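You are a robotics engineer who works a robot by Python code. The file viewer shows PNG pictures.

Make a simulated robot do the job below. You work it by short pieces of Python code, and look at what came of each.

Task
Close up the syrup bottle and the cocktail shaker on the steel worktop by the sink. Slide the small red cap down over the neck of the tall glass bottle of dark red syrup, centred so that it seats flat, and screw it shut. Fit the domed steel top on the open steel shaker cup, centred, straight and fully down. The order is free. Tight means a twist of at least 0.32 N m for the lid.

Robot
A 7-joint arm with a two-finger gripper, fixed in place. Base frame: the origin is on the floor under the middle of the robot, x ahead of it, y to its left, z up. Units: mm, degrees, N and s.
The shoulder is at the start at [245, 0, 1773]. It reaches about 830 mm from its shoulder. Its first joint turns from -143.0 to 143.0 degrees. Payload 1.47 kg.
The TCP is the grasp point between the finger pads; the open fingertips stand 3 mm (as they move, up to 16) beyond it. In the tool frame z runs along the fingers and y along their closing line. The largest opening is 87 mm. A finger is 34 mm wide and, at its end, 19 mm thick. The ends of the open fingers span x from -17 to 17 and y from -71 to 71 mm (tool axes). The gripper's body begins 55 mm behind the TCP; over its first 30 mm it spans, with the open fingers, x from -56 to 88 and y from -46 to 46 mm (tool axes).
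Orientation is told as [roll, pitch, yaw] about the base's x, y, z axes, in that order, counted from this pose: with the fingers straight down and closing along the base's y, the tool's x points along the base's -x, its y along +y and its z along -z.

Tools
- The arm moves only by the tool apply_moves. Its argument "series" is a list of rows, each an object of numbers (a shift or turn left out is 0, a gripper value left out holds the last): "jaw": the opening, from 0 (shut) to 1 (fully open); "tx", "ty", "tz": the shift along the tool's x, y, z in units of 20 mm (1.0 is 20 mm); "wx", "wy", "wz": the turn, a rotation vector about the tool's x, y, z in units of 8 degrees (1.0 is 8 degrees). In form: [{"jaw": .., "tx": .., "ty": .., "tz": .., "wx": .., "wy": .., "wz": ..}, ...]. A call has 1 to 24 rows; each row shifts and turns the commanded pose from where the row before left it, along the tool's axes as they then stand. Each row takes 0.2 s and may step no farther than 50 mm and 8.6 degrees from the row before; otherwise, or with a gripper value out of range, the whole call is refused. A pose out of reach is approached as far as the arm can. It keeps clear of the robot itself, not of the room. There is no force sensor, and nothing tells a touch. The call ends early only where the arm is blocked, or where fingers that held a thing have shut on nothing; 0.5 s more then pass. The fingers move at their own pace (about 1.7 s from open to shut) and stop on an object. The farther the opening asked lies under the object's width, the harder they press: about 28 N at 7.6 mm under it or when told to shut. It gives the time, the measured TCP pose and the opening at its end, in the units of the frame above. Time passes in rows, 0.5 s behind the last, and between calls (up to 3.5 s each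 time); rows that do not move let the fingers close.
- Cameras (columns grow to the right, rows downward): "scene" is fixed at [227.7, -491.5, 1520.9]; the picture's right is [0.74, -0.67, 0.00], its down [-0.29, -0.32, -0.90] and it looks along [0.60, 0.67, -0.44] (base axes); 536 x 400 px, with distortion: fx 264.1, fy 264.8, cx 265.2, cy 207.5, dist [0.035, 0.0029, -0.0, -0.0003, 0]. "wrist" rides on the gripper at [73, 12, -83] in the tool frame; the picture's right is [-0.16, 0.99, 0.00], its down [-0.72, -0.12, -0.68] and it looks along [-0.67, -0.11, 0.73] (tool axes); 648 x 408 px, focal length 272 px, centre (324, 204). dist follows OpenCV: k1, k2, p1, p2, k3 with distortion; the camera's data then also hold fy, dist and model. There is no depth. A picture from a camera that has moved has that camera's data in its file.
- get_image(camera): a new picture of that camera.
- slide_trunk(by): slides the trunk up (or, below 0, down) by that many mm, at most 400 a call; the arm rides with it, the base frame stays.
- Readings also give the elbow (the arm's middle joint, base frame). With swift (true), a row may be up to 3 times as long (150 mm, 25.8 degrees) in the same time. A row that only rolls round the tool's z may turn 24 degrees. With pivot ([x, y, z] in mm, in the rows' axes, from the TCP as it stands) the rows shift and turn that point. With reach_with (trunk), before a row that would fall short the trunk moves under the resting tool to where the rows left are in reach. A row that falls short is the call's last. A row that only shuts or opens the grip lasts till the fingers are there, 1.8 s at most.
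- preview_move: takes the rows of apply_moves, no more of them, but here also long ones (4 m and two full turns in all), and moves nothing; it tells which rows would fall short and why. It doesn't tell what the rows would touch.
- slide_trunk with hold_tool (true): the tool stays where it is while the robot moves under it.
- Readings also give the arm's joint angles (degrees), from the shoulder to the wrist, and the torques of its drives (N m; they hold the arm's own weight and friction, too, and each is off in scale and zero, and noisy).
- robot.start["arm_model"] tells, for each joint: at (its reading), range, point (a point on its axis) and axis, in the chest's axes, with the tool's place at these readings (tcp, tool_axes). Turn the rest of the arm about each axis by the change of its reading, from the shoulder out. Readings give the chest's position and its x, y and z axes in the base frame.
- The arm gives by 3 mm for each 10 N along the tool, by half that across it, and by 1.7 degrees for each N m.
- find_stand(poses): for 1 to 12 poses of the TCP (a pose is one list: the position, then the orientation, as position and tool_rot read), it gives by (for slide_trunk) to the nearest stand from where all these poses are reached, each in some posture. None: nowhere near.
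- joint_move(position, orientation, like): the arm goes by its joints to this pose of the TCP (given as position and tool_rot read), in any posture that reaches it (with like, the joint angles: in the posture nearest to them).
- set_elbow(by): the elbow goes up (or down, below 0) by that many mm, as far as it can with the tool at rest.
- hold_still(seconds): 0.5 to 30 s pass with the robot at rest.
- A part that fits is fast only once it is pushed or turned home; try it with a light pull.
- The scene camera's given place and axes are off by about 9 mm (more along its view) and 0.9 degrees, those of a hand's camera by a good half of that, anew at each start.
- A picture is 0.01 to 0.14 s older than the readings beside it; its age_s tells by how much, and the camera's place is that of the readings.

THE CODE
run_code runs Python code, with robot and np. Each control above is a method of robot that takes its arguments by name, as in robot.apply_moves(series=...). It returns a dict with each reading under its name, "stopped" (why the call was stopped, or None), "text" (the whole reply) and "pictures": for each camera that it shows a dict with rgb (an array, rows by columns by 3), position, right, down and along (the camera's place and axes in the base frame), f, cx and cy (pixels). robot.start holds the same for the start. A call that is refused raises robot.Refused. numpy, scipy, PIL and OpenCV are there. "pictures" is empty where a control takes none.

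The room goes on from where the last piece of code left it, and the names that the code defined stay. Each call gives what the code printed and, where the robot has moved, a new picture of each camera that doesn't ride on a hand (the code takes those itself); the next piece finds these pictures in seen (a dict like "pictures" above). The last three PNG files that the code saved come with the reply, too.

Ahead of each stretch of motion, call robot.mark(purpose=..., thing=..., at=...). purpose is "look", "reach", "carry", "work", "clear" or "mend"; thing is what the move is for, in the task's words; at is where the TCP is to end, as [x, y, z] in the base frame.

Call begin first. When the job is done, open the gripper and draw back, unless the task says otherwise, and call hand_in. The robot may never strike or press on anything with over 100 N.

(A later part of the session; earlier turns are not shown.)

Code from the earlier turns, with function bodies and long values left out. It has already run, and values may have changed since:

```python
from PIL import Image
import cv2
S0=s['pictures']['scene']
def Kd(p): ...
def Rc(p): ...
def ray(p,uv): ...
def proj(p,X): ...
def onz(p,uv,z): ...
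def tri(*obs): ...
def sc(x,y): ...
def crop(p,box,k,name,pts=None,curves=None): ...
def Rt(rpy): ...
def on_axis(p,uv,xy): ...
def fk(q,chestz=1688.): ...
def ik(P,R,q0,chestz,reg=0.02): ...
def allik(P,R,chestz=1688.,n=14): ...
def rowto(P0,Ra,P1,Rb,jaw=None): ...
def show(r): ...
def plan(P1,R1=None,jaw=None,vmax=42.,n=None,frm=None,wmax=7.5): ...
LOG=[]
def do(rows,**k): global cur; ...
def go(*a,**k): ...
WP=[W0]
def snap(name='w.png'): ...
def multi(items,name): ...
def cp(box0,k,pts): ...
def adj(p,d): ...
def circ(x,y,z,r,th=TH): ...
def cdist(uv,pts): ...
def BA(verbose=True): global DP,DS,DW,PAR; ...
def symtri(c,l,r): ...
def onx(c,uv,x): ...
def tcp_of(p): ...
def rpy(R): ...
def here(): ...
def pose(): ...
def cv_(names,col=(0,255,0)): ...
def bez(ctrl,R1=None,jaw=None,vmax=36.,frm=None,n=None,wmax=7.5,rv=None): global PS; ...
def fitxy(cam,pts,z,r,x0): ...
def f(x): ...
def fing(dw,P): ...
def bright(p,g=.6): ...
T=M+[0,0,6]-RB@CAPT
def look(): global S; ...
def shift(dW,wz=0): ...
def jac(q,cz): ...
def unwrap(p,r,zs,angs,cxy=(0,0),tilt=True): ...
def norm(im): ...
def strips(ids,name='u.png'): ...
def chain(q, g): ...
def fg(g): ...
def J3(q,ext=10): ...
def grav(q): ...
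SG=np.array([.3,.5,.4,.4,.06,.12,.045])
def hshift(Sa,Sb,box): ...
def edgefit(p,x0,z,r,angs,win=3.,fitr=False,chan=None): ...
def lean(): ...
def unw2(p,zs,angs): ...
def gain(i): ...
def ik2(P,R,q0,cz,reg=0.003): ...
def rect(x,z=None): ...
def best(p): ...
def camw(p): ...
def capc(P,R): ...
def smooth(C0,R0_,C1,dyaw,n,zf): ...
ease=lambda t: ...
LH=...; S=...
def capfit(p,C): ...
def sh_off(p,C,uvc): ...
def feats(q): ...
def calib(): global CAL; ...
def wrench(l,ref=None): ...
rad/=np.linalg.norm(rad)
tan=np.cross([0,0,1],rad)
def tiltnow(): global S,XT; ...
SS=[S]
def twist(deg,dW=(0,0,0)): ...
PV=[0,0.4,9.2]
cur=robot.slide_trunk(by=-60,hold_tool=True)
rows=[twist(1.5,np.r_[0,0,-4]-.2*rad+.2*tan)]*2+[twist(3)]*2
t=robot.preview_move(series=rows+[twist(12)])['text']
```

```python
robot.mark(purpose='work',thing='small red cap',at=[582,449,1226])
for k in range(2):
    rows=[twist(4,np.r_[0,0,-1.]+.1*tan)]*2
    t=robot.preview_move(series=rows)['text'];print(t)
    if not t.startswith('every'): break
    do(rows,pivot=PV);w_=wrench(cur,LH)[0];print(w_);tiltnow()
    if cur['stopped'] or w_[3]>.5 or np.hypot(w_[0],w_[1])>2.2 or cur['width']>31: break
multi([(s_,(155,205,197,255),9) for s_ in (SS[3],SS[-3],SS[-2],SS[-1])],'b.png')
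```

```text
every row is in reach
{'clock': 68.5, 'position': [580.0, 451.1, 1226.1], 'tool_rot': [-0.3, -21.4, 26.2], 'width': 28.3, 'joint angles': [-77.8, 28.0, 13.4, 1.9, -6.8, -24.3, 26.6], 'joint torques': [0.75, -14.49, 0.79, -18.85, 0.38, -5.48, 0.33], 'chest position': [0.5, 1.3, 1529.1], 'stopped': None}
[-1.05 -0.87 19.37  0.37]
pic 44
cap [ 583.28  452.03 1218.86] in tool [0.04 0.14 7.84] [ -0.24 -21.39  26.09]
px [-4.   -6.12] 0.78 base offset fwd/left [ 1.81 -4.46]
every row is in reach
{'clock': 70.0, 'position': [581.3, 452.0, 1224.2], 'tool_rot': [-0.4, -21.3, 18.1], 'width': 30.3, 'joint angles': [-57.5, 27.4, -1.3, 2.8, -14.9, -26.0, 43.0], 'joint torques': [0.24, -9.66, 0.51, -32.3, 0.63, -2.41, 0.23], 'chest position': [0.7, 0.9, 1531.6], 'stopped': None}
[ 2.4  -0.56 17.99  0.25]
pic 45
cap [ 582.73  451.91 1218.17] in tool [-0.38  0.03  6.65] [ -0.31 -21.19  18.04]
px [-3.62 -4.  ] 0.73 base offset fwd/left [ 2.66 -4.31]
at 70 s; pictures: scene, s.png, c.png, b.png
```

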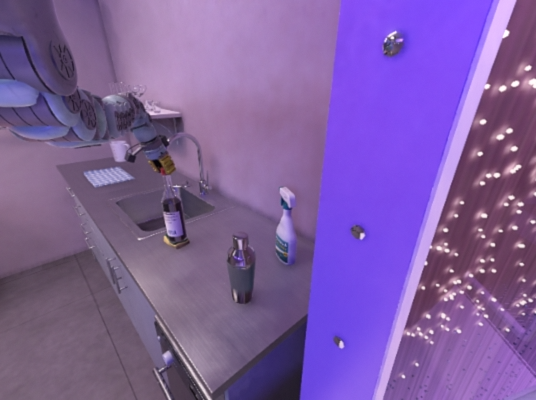

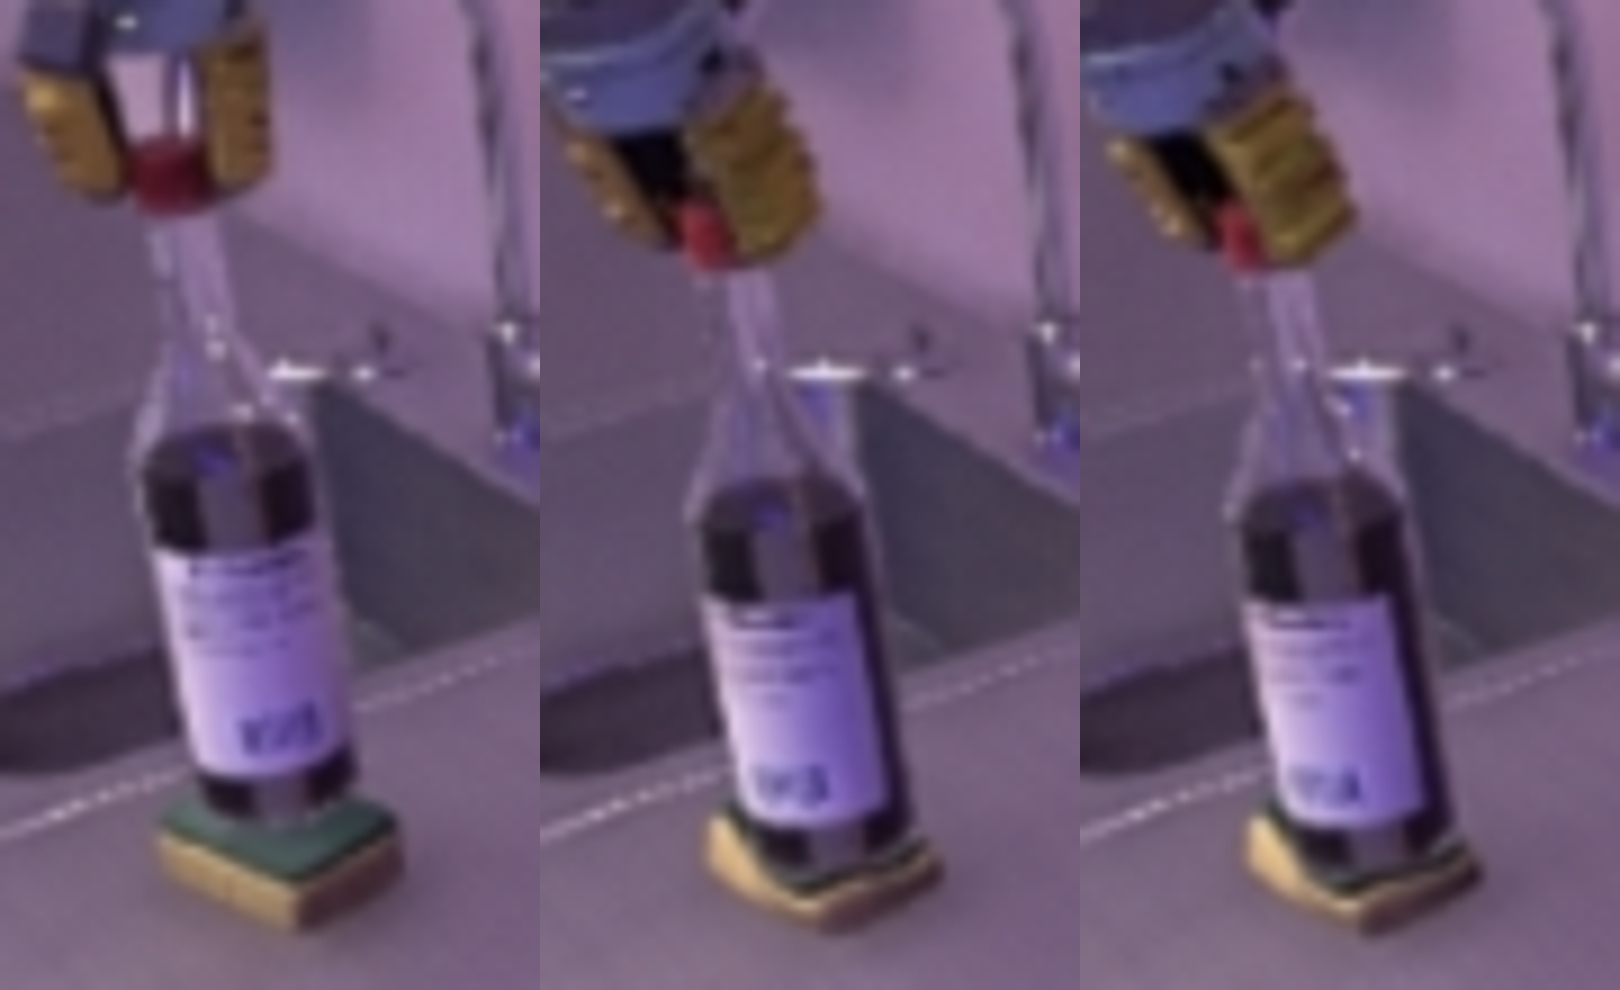

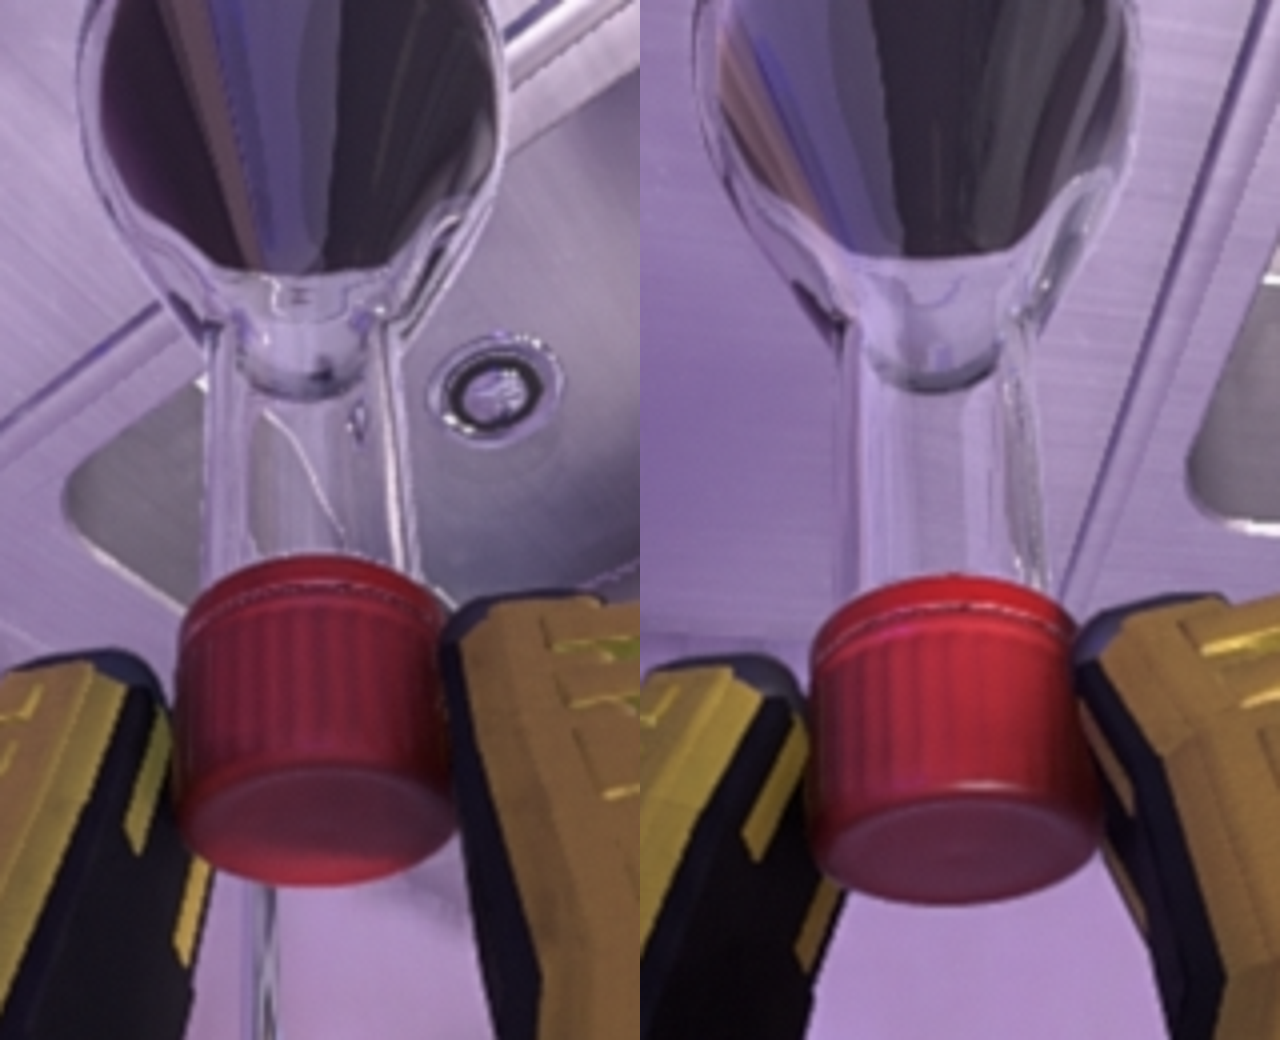

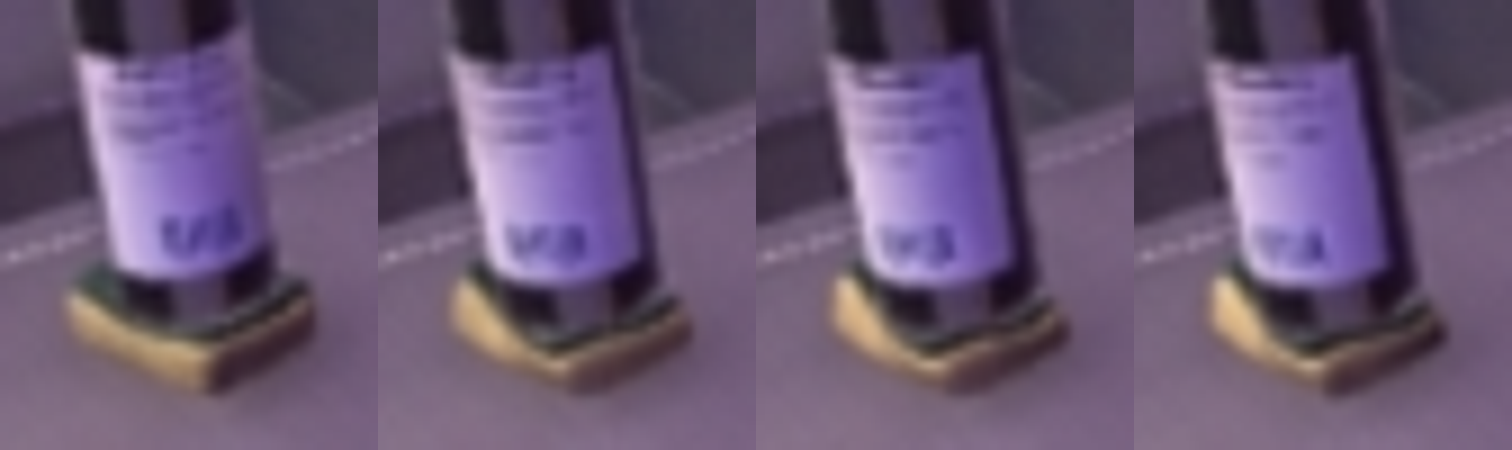

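```python
n0=33
for i in range(n0-1,len(LOG)):
    l=LOG[i];t=(np.array(l['joint torques'])-CAL[12:])/CAL[5:12]-feats(l['joint angles'])@CAL[:4];J=J3(l['joint angles']);w=1/np.hypot(SG,.07*t)
    y=np.radians(l['tool_rot'][2]);f_=np.array([np.cos(y),np.sin(y),0]);l_=np.cross([0,0,1],f_)
    pri=np.array([np.r_[-.29*l_,f_]/.15,np.r_[.29*f_,l_]/.25,np.r_[0,0,0,l_]/.15])
    A_=np.vstack([J*w[:,None],pri]);F=np.linalg.lstsq(A_,np.r_[t*w,0,0,0],rcond=None)[0];sd=np.sqrt(np.diag(np.linalg.inv(A_.T@A_)))
    print(i,l['tool_rot'][2],'t7',round(t[6],2),'F f,l,down',np.array([F[:3]@f_,F[:3]@l_,-F[2]]),'M f,l,cw',np.array([F[3:]@f_,F[3:]@l_,-F[5]]),'sd',sd[5].round(3))
# bottle rotation from the scene label, cap slip from ribs
def sunw(S_,C,angs,hs=np.arange(34,128,1.)):
    cam=adj(S_,DS);A,H=np.meshgrid(np.radians(angs),hs);X=np.stack([C[0]+36.4*np.cos(A),C[1]+36.4*np.sin(A),C[2]-290.8+H],-1).reshape(-1,3)
    uv=proj(cam,X).reshape(*A.shape,2).astype(np.float32);return cv2.remap(S_['rgb'].astype(np.float32),uv[...,0],uv[...,1],cv2.INTER_CUBIC)
ims=[];ribs=[];XT=0
for k in range(3,len(SS)):
    p=WP[35+k];C=capfit(p,capc(*best(p)));Cb=C.copy()
    dx=hshift(SS[3],SS[k],(158,200,185,209))[0];Cb[:2]=np.array([584.5,450])+dx*3.8*np.array([.94,-.35])
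    im=sunw(SS[k],Cb,np.arange(185,320,.25));ims.append(im);g=np.log(im[...,2]);g=g-cv2.GaussianBlur(g,(1,0),0,sigmaY=12) if 0 else g-g.mean(0)
    if k==3: T=g[3:36,230:440].copy()
    m=cv2.matchTemplate(g[:40],T,cv2.TM_CCOEFF_NORMED);y,x=np.unravel_index(m.argmax(),m.shape)
    yaw=rpy(best(p)[1])[2];A,H=np.meshgrid(np.radians(yaw+180+np.arange(-55,30,.2)),np.arange(-6,6,.3));uv=proj(camw(p),np.stack([C[0]+15.8*np.cos(A),C[1]+15.8*np.sin(A),C[2]+H],-1).reshape(-1,3)).reshape(*A.shape,2).astype(np.float32)
    r_=np.log(cv2.remap(p['rgb'].astype(np.float32),uv[...,0],uv[...,1],cv2.INTER_CUBIC)[...,0]).mean(0);from scipy.ndimage import gaussian_filter1d as gf
    r_=(r_-gf(r_,30))*np.hanning(len(r_));ph=np.angle((r_*np.exp(2j*np.pi*np.arange(-55,30,.2)/11.25)).sum())/2/np.pi*11.25
    print(k,'hand',round(62.03-yaw,1),'bottle',(230-x)*.25,round(float(m.max()),2),'dx',dx,'rib phase',round(ph,1))
Image.fromarray(np.clip(np.vstack(ims),0,255).astype(np.uint8)).save('u.png')
```

```text
32 62.1 t7 -0.01 F f,l,down [  0.33   0.04 -14.19] M f,l,cw [-0.   -0.03 -0.01] sd 0.057
33 62.2 t7 -0.1 F f,l,down [ 0.45 -0.31 -6.38] M f,l,cw [-0.09 -0.06 -0.07] sd 0.057
34 62.1 t7 -0.09 F f,l,down [ 0.6  -0.1   3.04] M f,l,cw [-0.02 -0.08 -0.09] sd 0.057
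35 62.1 t7 -0.12 F f,l,down [ 0.51  0.05 13.21] M f,l,cw [ 0.05 -0.09 -0.13] sd 0.058
36 56.6 t7 0.08 F f,l,down [ 0.49 -0.13 12.69] M f,l,cw [ 0.04 -0.09  0.09] sd 0.058
37 49.8 t7 0.18 F f,l,down [ 0.53 -0.07 12.32] M f,l,cw [-0.1  -0.08  0.22] sd 0.06
38 42.9 t7 0.2 F f,l,down [ 0.31 -0.05 11.43] M f,l,cw [-0.06 -0.05  0.23] sd 0.059
39 43.0 t7 0.23 F f,l,down [ 0.09 -0.2  11.95] M f,l,cw [-0.1  -0.01  0.28] sd 0.057
40 34.1 t7 0.32 F f,l,down [ 0.12 -0.2  19.4 ] M f,l,cw [-0.1  -0.04  0.38] sd 0.061
41 26.2 t7 0.36 F f,l,down [ 0.15 -0.36 20.42] M f,l,cw [-0.17 -0.06  0.44] sd 0.063
42 18.1 t7 0.26 F f,l,down [ 1.27  0.61 18.17] M f,l,cw [ 0.07 -0.29  0.22] sd 0.058
3 hand 0.0 bottle 0.0 1.0 dx 0.0 rib phase -5.1
4 hand 5.5 bottle 6.5 0.95 dx 0.1 rib phase -5.1
5 hand 12.3 bottle 11.75 0.94 dx 0.2 rib phase -4.9
6 hand 19.1 bottle 19.0 0.82 dx -0.05 rib phase -5.4
7 hand 19.1 bottle 17.5 0.82 dx 0.05 rib phase -5.3
8 hand 28.0 bottle 27.75 0.89 dx 0.3 rib phase -5.6
9 hand 35.9 bottle 32.25 0.92 dx 0.15 rib phase -5.2
10 hand 44.0 bottle 38.0 0.86 dx 0.15 rib phase -2.5
at 70 s; pictures: u.png
```

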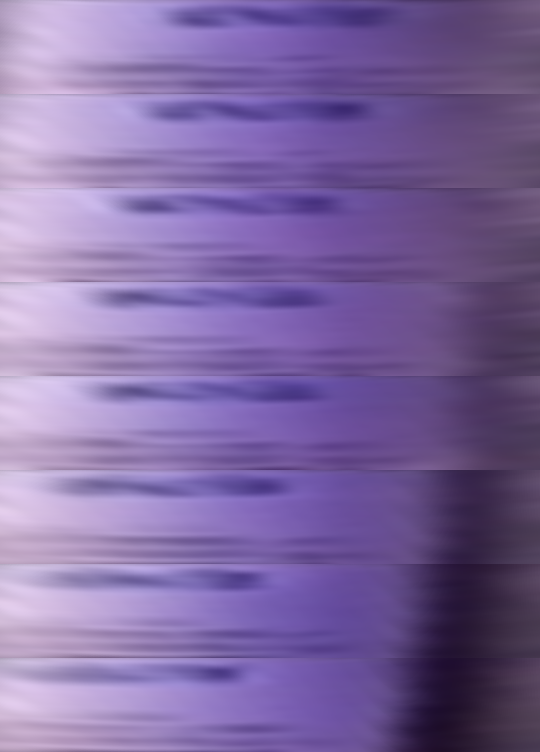

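```python
rows=[twist(-1.5,[0,0,.7]),twist(-2.5,[0,0,1.3]),twist(-4,[0,0,2])]+[twist(-5.5,np.r_[0,0,3]+.3*rad)]*3
t=robot.preview_move(series=rows)['text'];print(t)
robot.mark(purpose='carry',thing='syrup bottle',at=[657.5,224.5,1211])
do(rows,pivot=PV);w_=wrench(cur,LH)[0];print(w_);tiltnow()
```

```text
every row is in reach
{'clock': 71.8, 'position': [579.7, 447.6, 1231.0], 'tool_rot': [-0.2, -21.2, 41.4], 'width': 26.6, 'joint angles': [-48.4, 23.2, -5.2, 9.9, -9.6, -29.7, 14.6], 'joint torques': [-0.11, 0.52, 0.59, -5.41, -0.33, -2.54, -0.16], 'chest position': [0.4, -0.0, 1532.9], 'stopped': None}
[-1.82 -1.42  7.63 -0.15]
pic 46
cap [ 582.32  449.95 1223.65] in tool [-0.43  0.02  7.75] [ -0.18 -21.12  41.32]
px [-2.38 -4.  ] 0.85 base offset fwd/left [ 3.34 -1.83]
at 72 s; pictures: scene, w0.png, s.png, c.png
```

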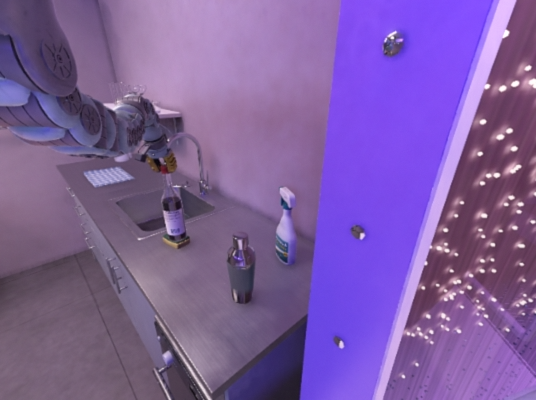

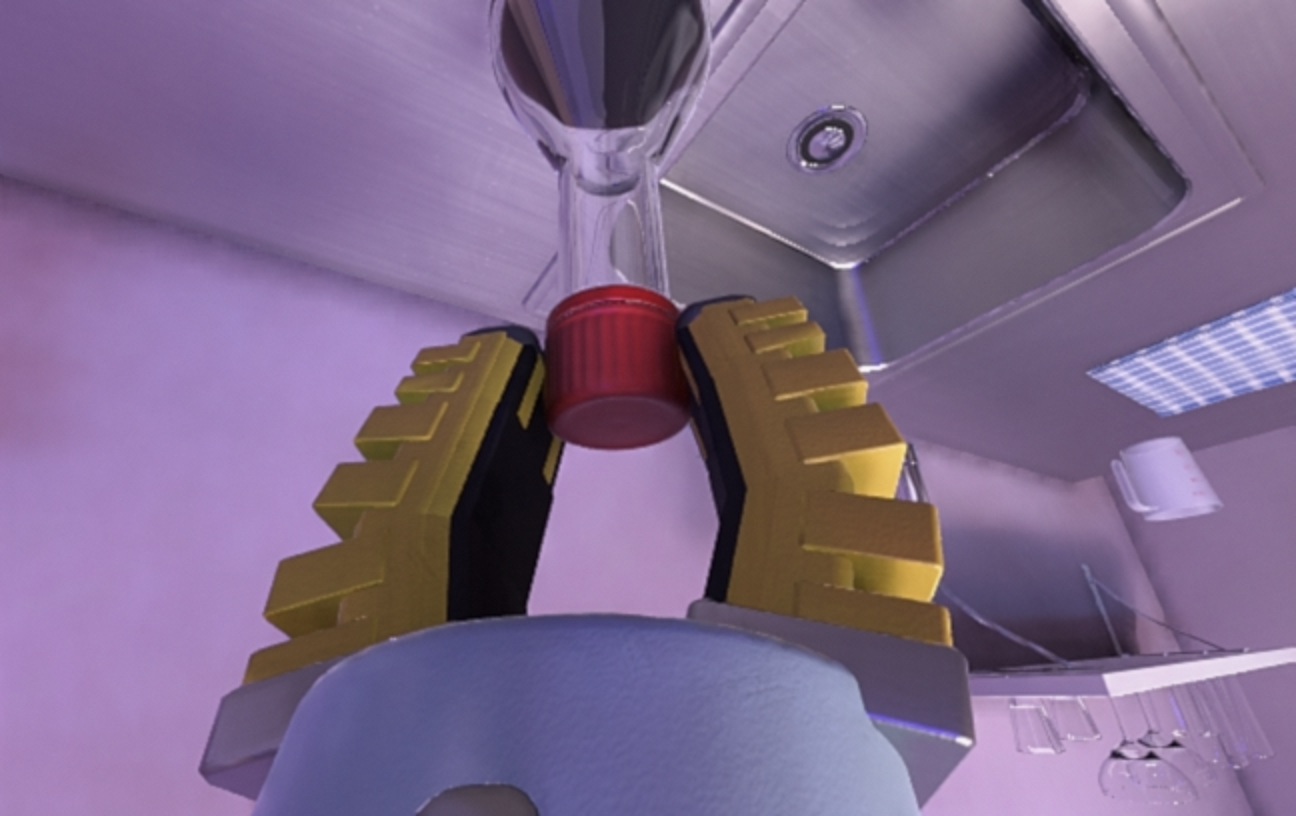

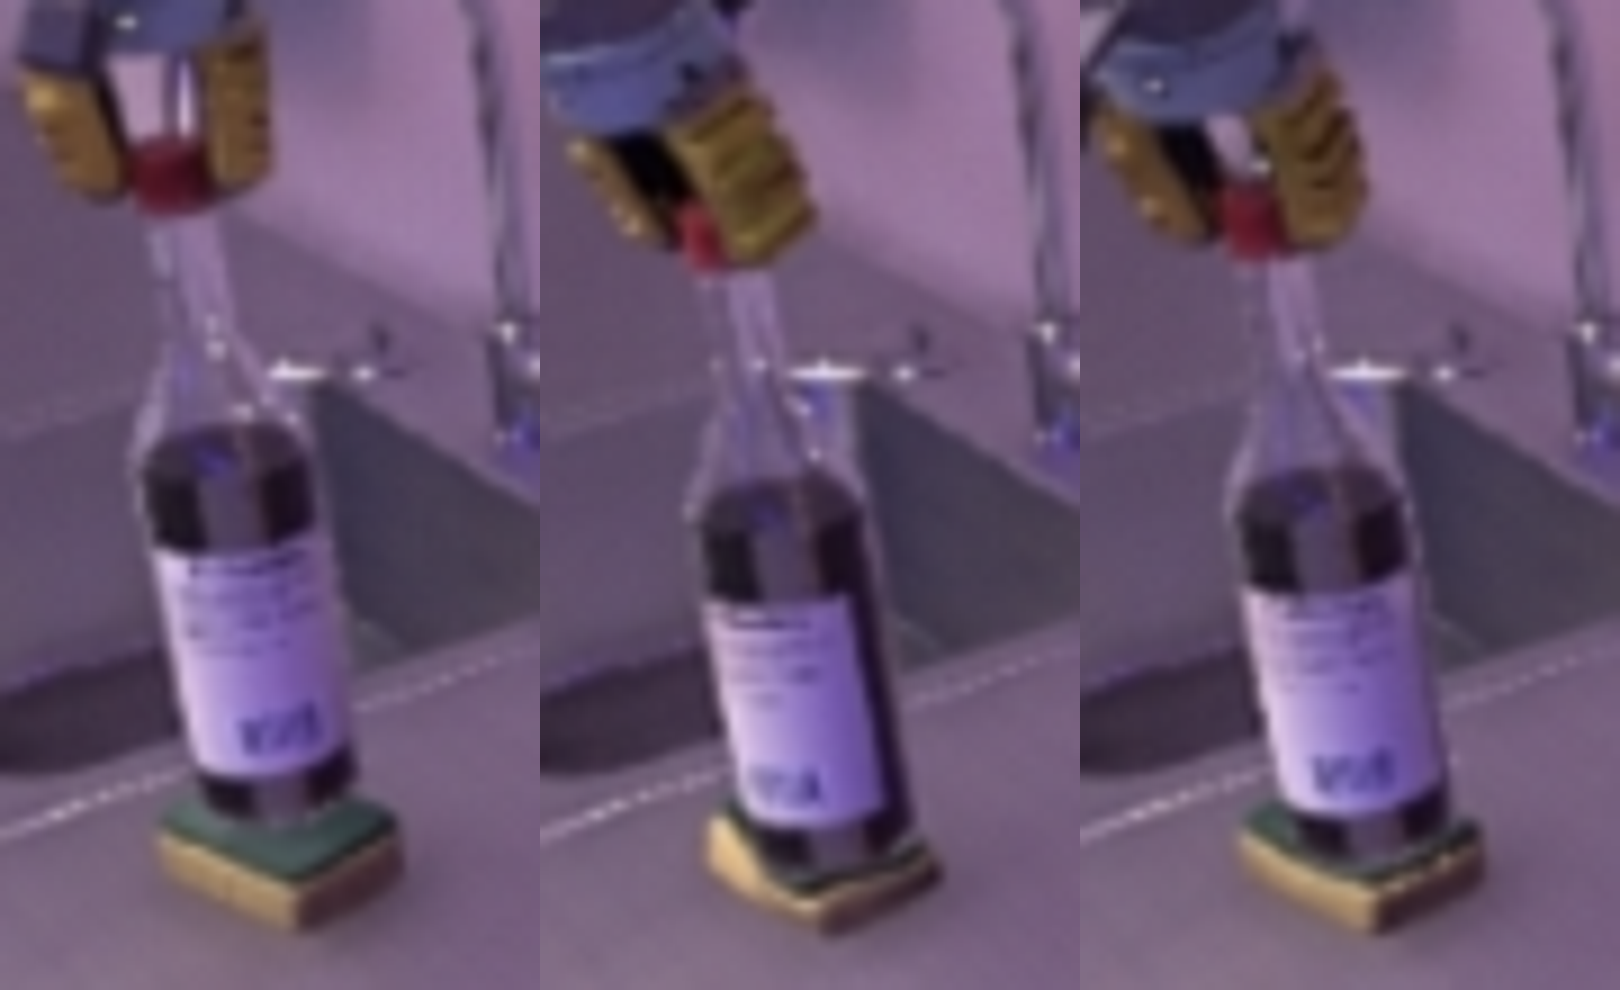

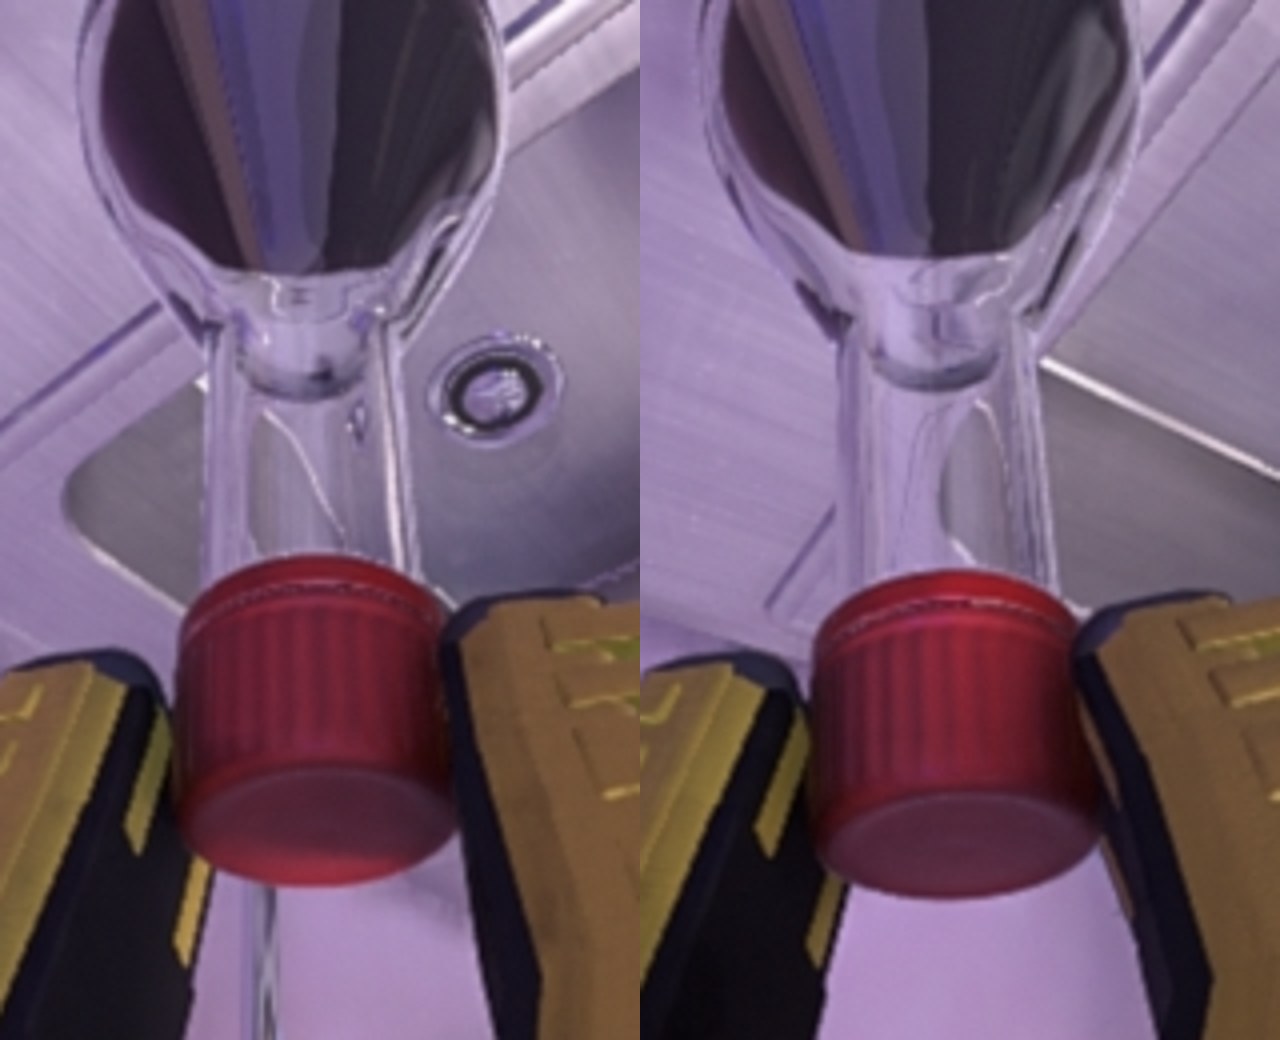

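```python
lift=[shift(np.r_[0,0,z]+.4*rad) for z in (5,9,9,9,5)]
P,R=best(WP[-1]);C0=capc(P,R)+[0,0,24]
rows,ps=smooth(C0,R,[657,224,0],14.5,14,lambda t:C0[2]+(1214-C0[2])*ease((t-.55)/.45))
t=robot.preview_move(series=lift+rows+[rowto(ps[-1][0],ps[-1][1],ps[-1][0]-[0,0,20],ps[-1][1])])['text'];print(t)
if t.startswith('every'):
    do(lift);print(wrench(cur)[0]);tiltnow()
    P,R=best(WP[-1]);C0=capc(P,R)
    if not cur['stopped'] and cur['width']>19 and wrench(cur)[0][2]<-10 and C0[2]>1240:
        rows,ps=smooth(C0,R,[658,225,0],14.5,14,lambda t:C0[2]+(1213-C0[2])*ease((t-.55)/.45))
        do(rows);print(wrench(cur)[0]);tiltnow();LH2=LOG[-1]
        multi([(S0,(150,160,260,270),7),(S,(150,160,260,270),7)],'s.png')
        multi([(WP[30],(240,0,370,110),6),(WP[-1],(240,0,370,110),6)],'b.png')
```

```text
every row is in reach
{'clock': 73.1, 'position': [579.4, 445.5, 1254.7], 'tool_rot': [-0.6, -20.0, 41.7], 'width': 23.3, 'joint angles': [-48.0, 24.3, -5.6, 10.1, -9.4, -31.4, 14.2], 'joint torques': [0.69, 34.35, -0.05, 19.81, -0.63, 5.0, -0.05], 'chest position': [-1.1, -0.6, 1531.4], 'stopped': None}
[ -0.4   -0.6  -14.99  -0.02]
pic 47
cap [ 580.96  448.43 1246.72] in tool [-0.43  0.07  8.91] [ -0.57 -19.97  41.68]
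px [-4.38 -0.62] 0.88 base offset fwd/left [ 3.36 -9.  ]
{'clock': 77.5, 'position': [655.5, 226.3, 1222.3], 'tool_rot': [-0.4, -20.1, 56.0], 'width': 22.8, 'joint angles': [-1.0, 13.8, -24.4, 20.8, -28.9, -37.3, -40.7], 'joint torques': [0.05, 26.77, -7.77, 15.44, 1.14, 4.87, -0.02], 'chest position': [-0.5, 0.3, 1533.8], 'stopped': None}
[  0.27   0.06 -15.4    0.01]
pic 48
cap [ 657.56  229.28 1213.66] in tool [-0.23  0.15  8.78] [ -0.42 -19.99  56.04]
px [-4.62 -0.25] 0.94 base offset fwd/left [ 4.57 -8.98]
at 78 s; pictures: scene, c.png, s.png, b.png
```

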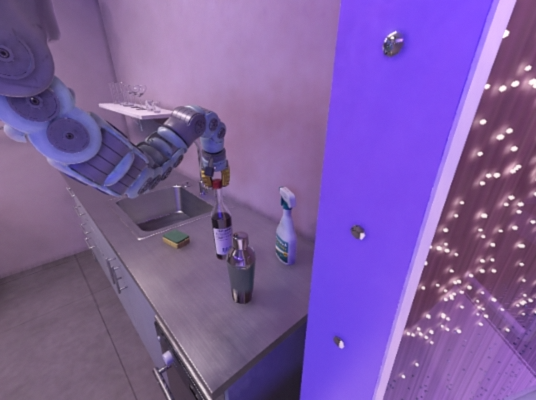

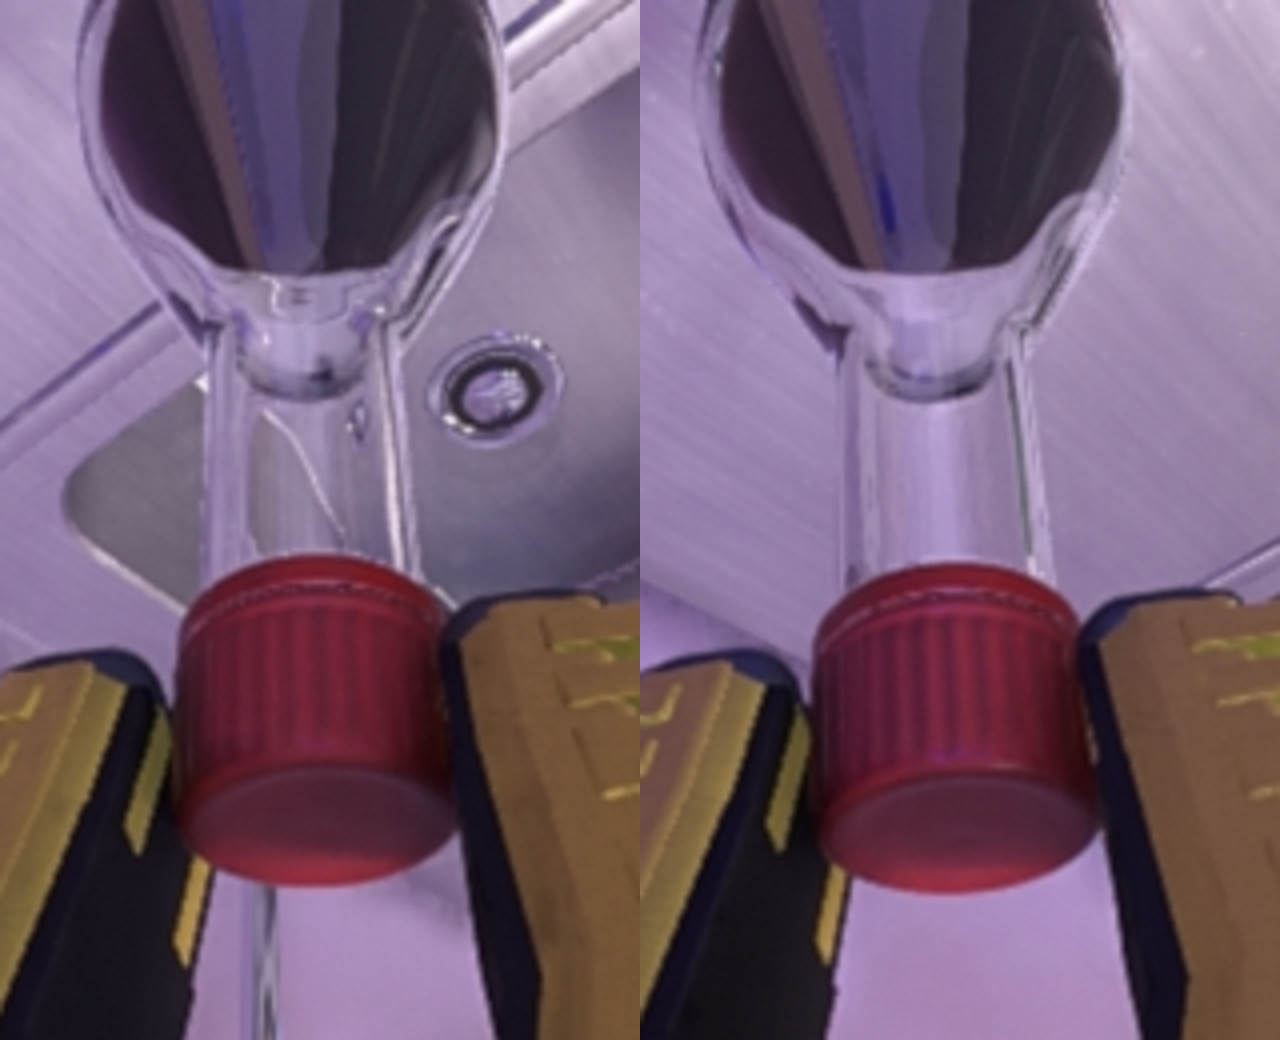

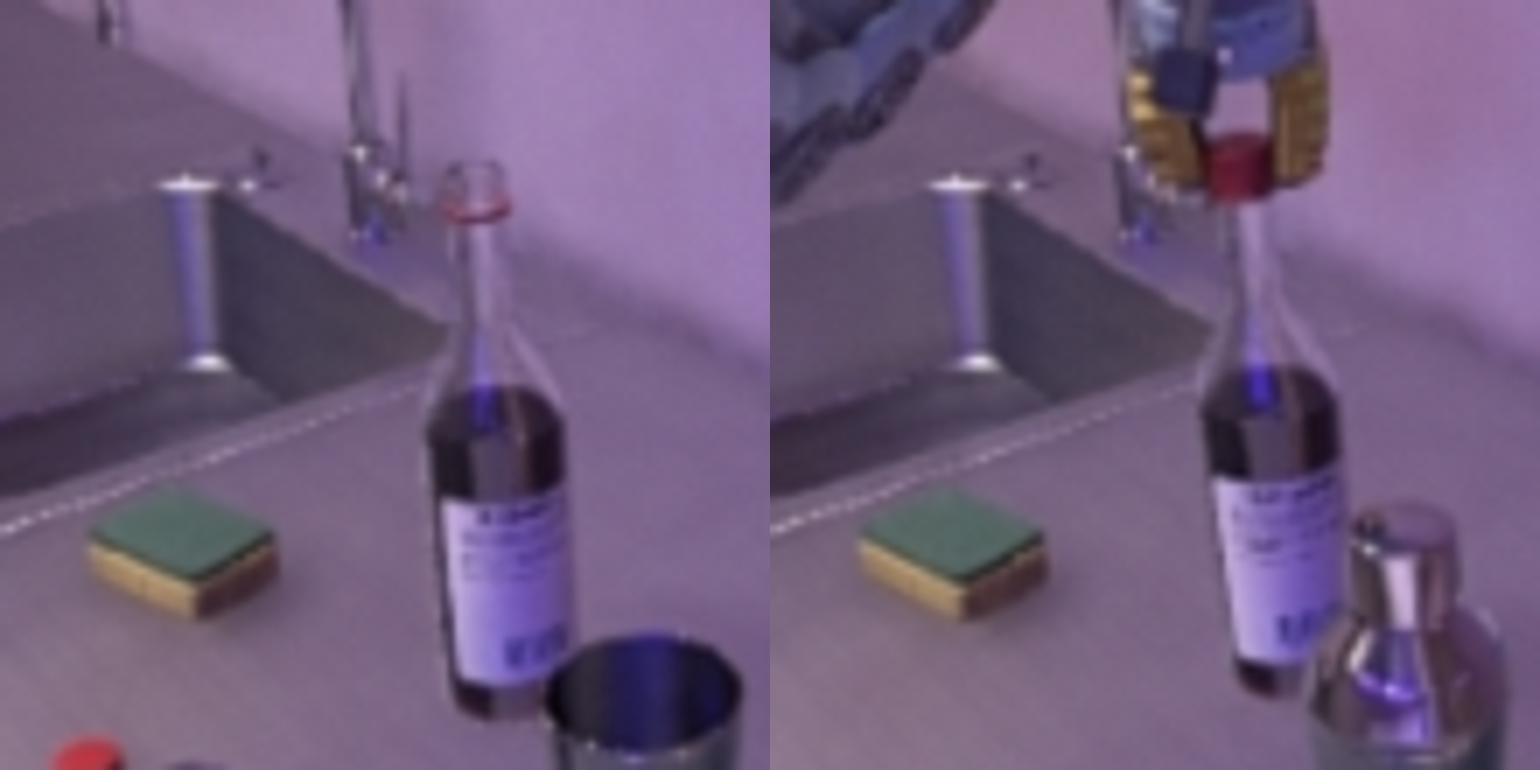

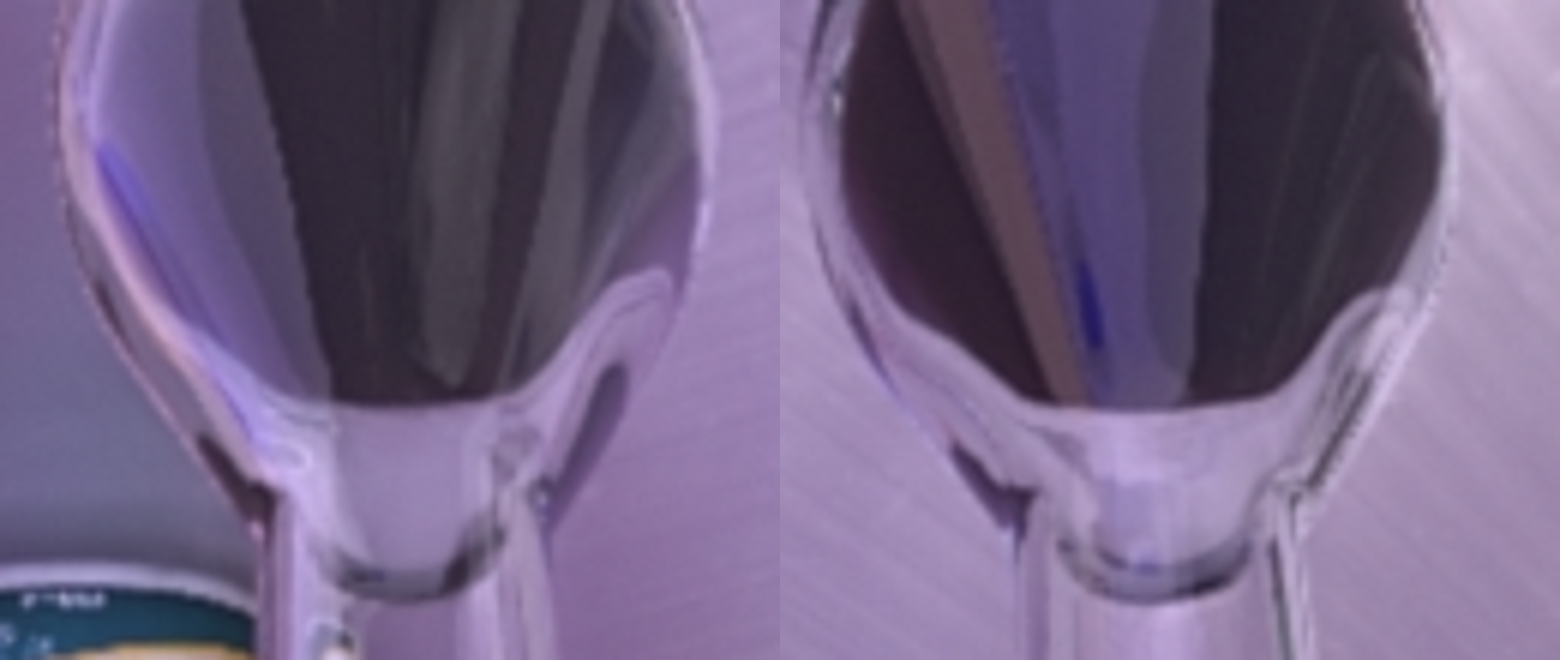

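```python
robot.mark(purpose='carry',thing='syrup bottle',at=[664.5,224.5,1210.5])
do([shift([0,0,-4]),shift([0,0,-5]),shift([0,0,-3.5]),shift([3.5,-1.4,-2.5]),shift([4,-1.6,-2.5])]);print(wrench(cur)[0]);tiltnow()
multi([(S0,(150,160,260,270),7),(S,(150,160,260,270),7)],'s.png')
```

```text
{'clock': 79.0, 'position': [665.4, 222.2, 1211.4], 'tool_rot': [-0.2, -20.2, 55.9], 'width': 25.1, 'joint angles': [4.3, 13.7, -26.0, 18.9, -28.9, -35.5, -40.6], 'joint torques': [0.07, 10.41, -2.78, 3.25, 0.01, 1.19, -0.16], 'chest position': [0.7, -0.1, 1535.6], 'stopped': None}
[ 1.09 -0.86  0.29 -0.14]
pic 49
cap [ 667.05  224.99 1203.25] in tool [-0.43  0.13  8.42] [ -0.13 -20.2   55.85]
px [-0.25 -2.12] 0.94 base offset fwd/left [2.74 1.04]
at 79 s; pictures: scene, w0.png, c.png, s.png
```

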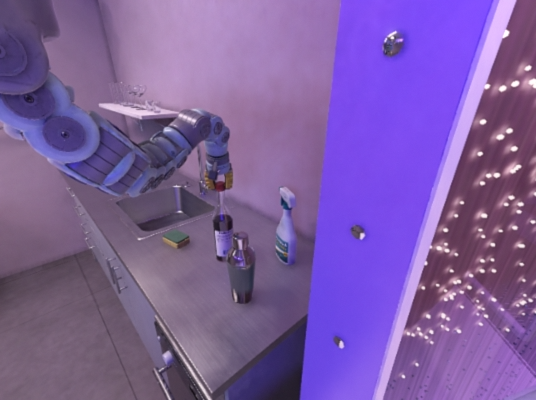

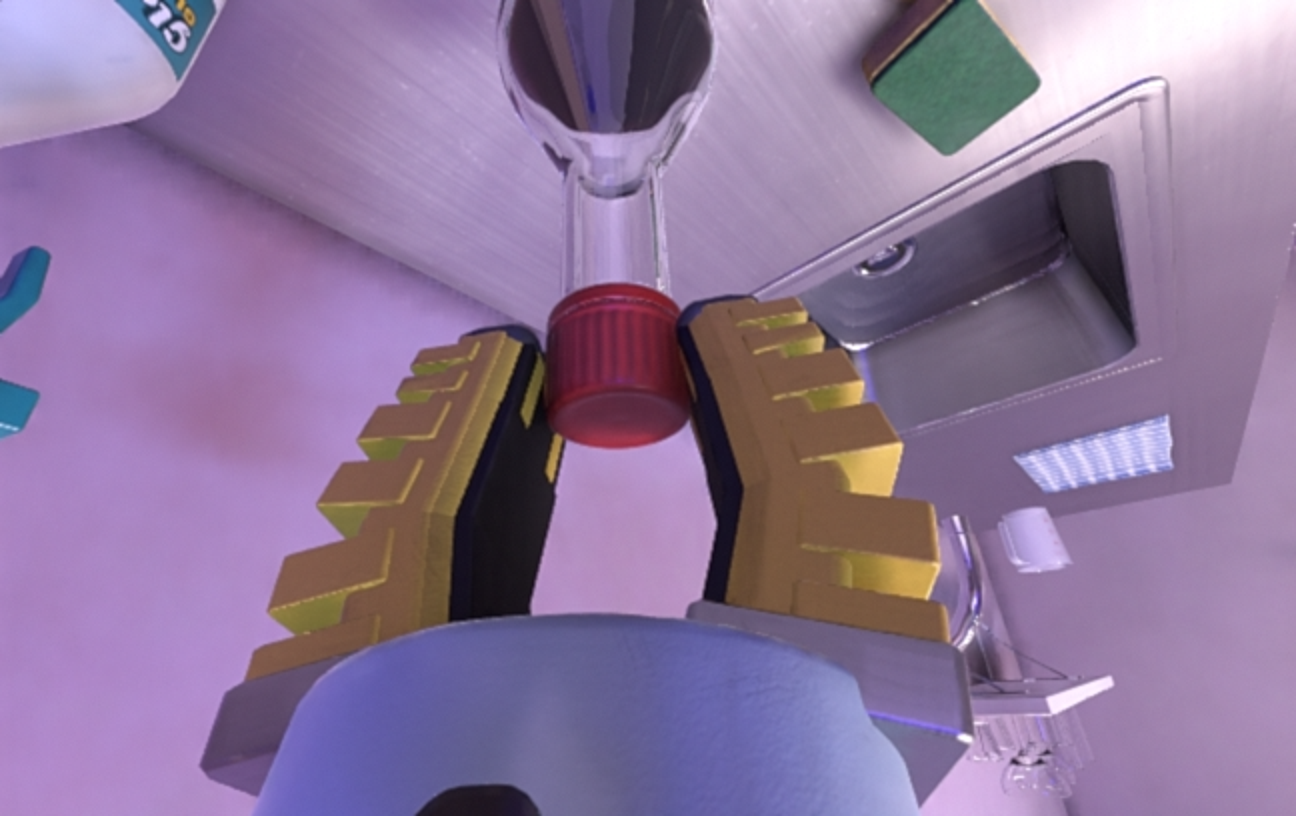

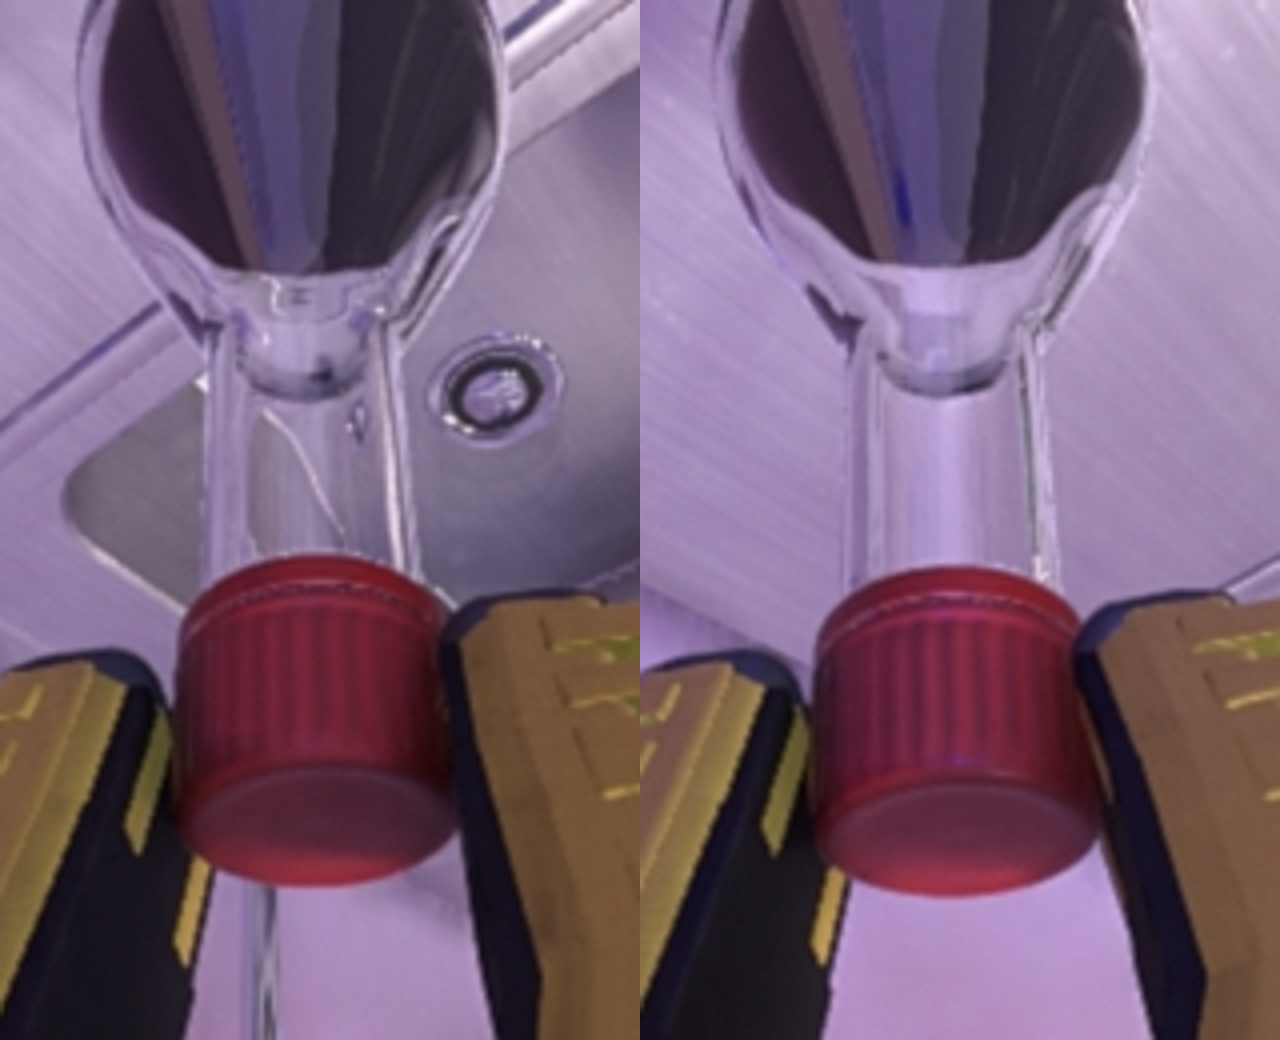

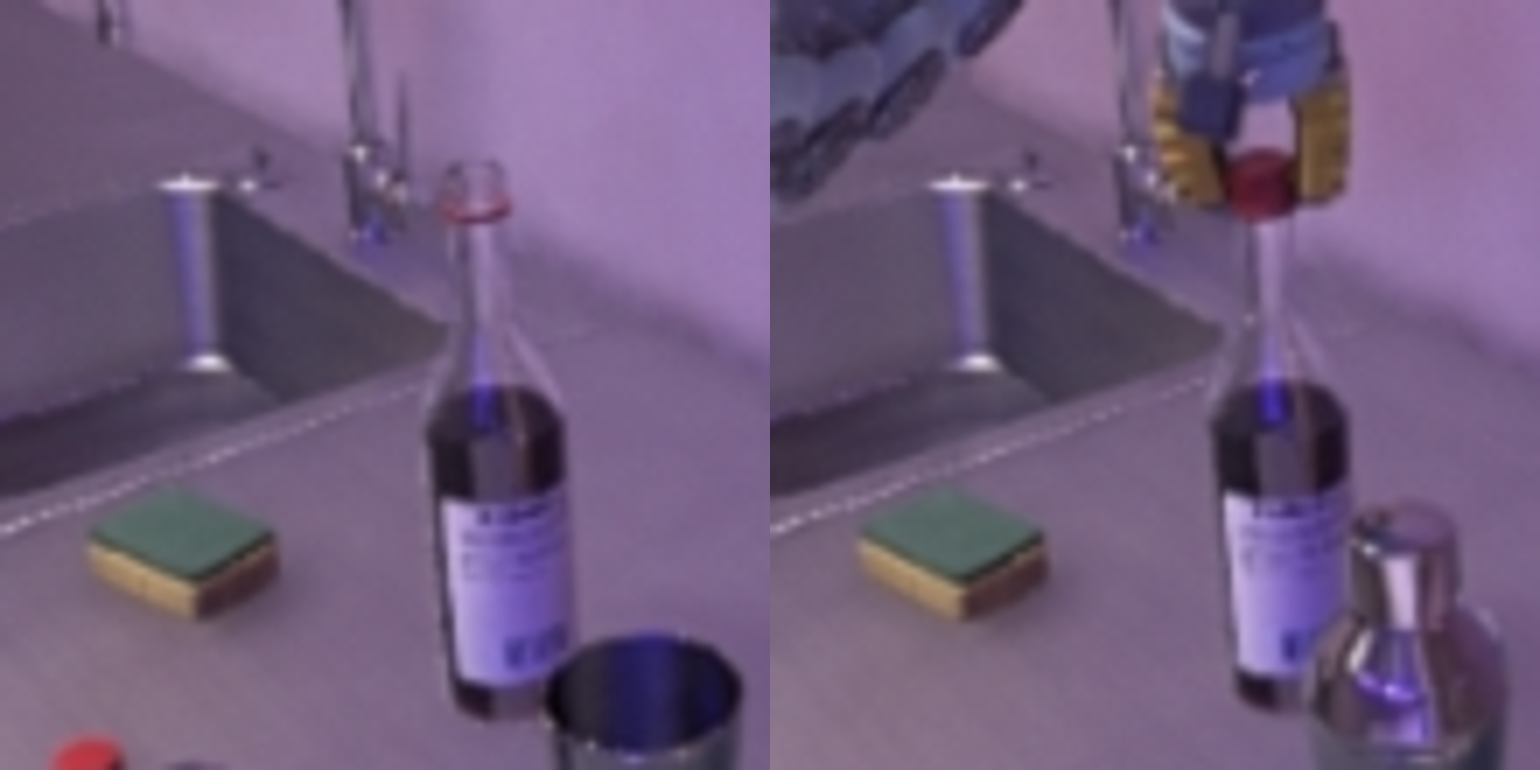

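```python
robot.mark(purpose='clear',thing='syrup bottle',at=[665,222,1331])
do([dict(jaw=.8)])
cur=robot.slide_trunk(by=120);show(cur)
p=snap('w1.png');S=robot.get_image(camera='scene')['pictures']['scene']
multi([(S0,(145,165,305,315),5),(S,(145,165,305,315),5)],'s.png')
```

```text
{'clock': 80.9, 'position': [664.4, 220.6, 1205.5], 'tool_rot': [-0.4, -20.0, 56.2], 'width': 71.1, 'joint angles': [4.1, 13.4, -25.8, 18.9, -29.1, -35.2, -41.2], 'joint torques': [-0.08, 9.84, -3.9, 2.67, 0.38, 0.32, -0.03], 'chest position': [0.7, -0.2, 1535.5], 'stopped': None}
{'clock': 82.8, 'position': [663.8, 221.1, 1321.8], 'tool_rot': [-0.2, -19.8, 56.4], 'width': 71.1, 'joint angles': [6.1, 13.6, -27.5, 18.4, -31.2, -35.3, -41.1], 'joint torques': [-0.93, 12.04, -8.04, 0.47, 0.57, 1.41, 0.02], 'chest position': [0.5, -0.1, 1646.3], 'stopped': None}
pic 50
at 83 s; pictures: scene, w1.png, s.png
```

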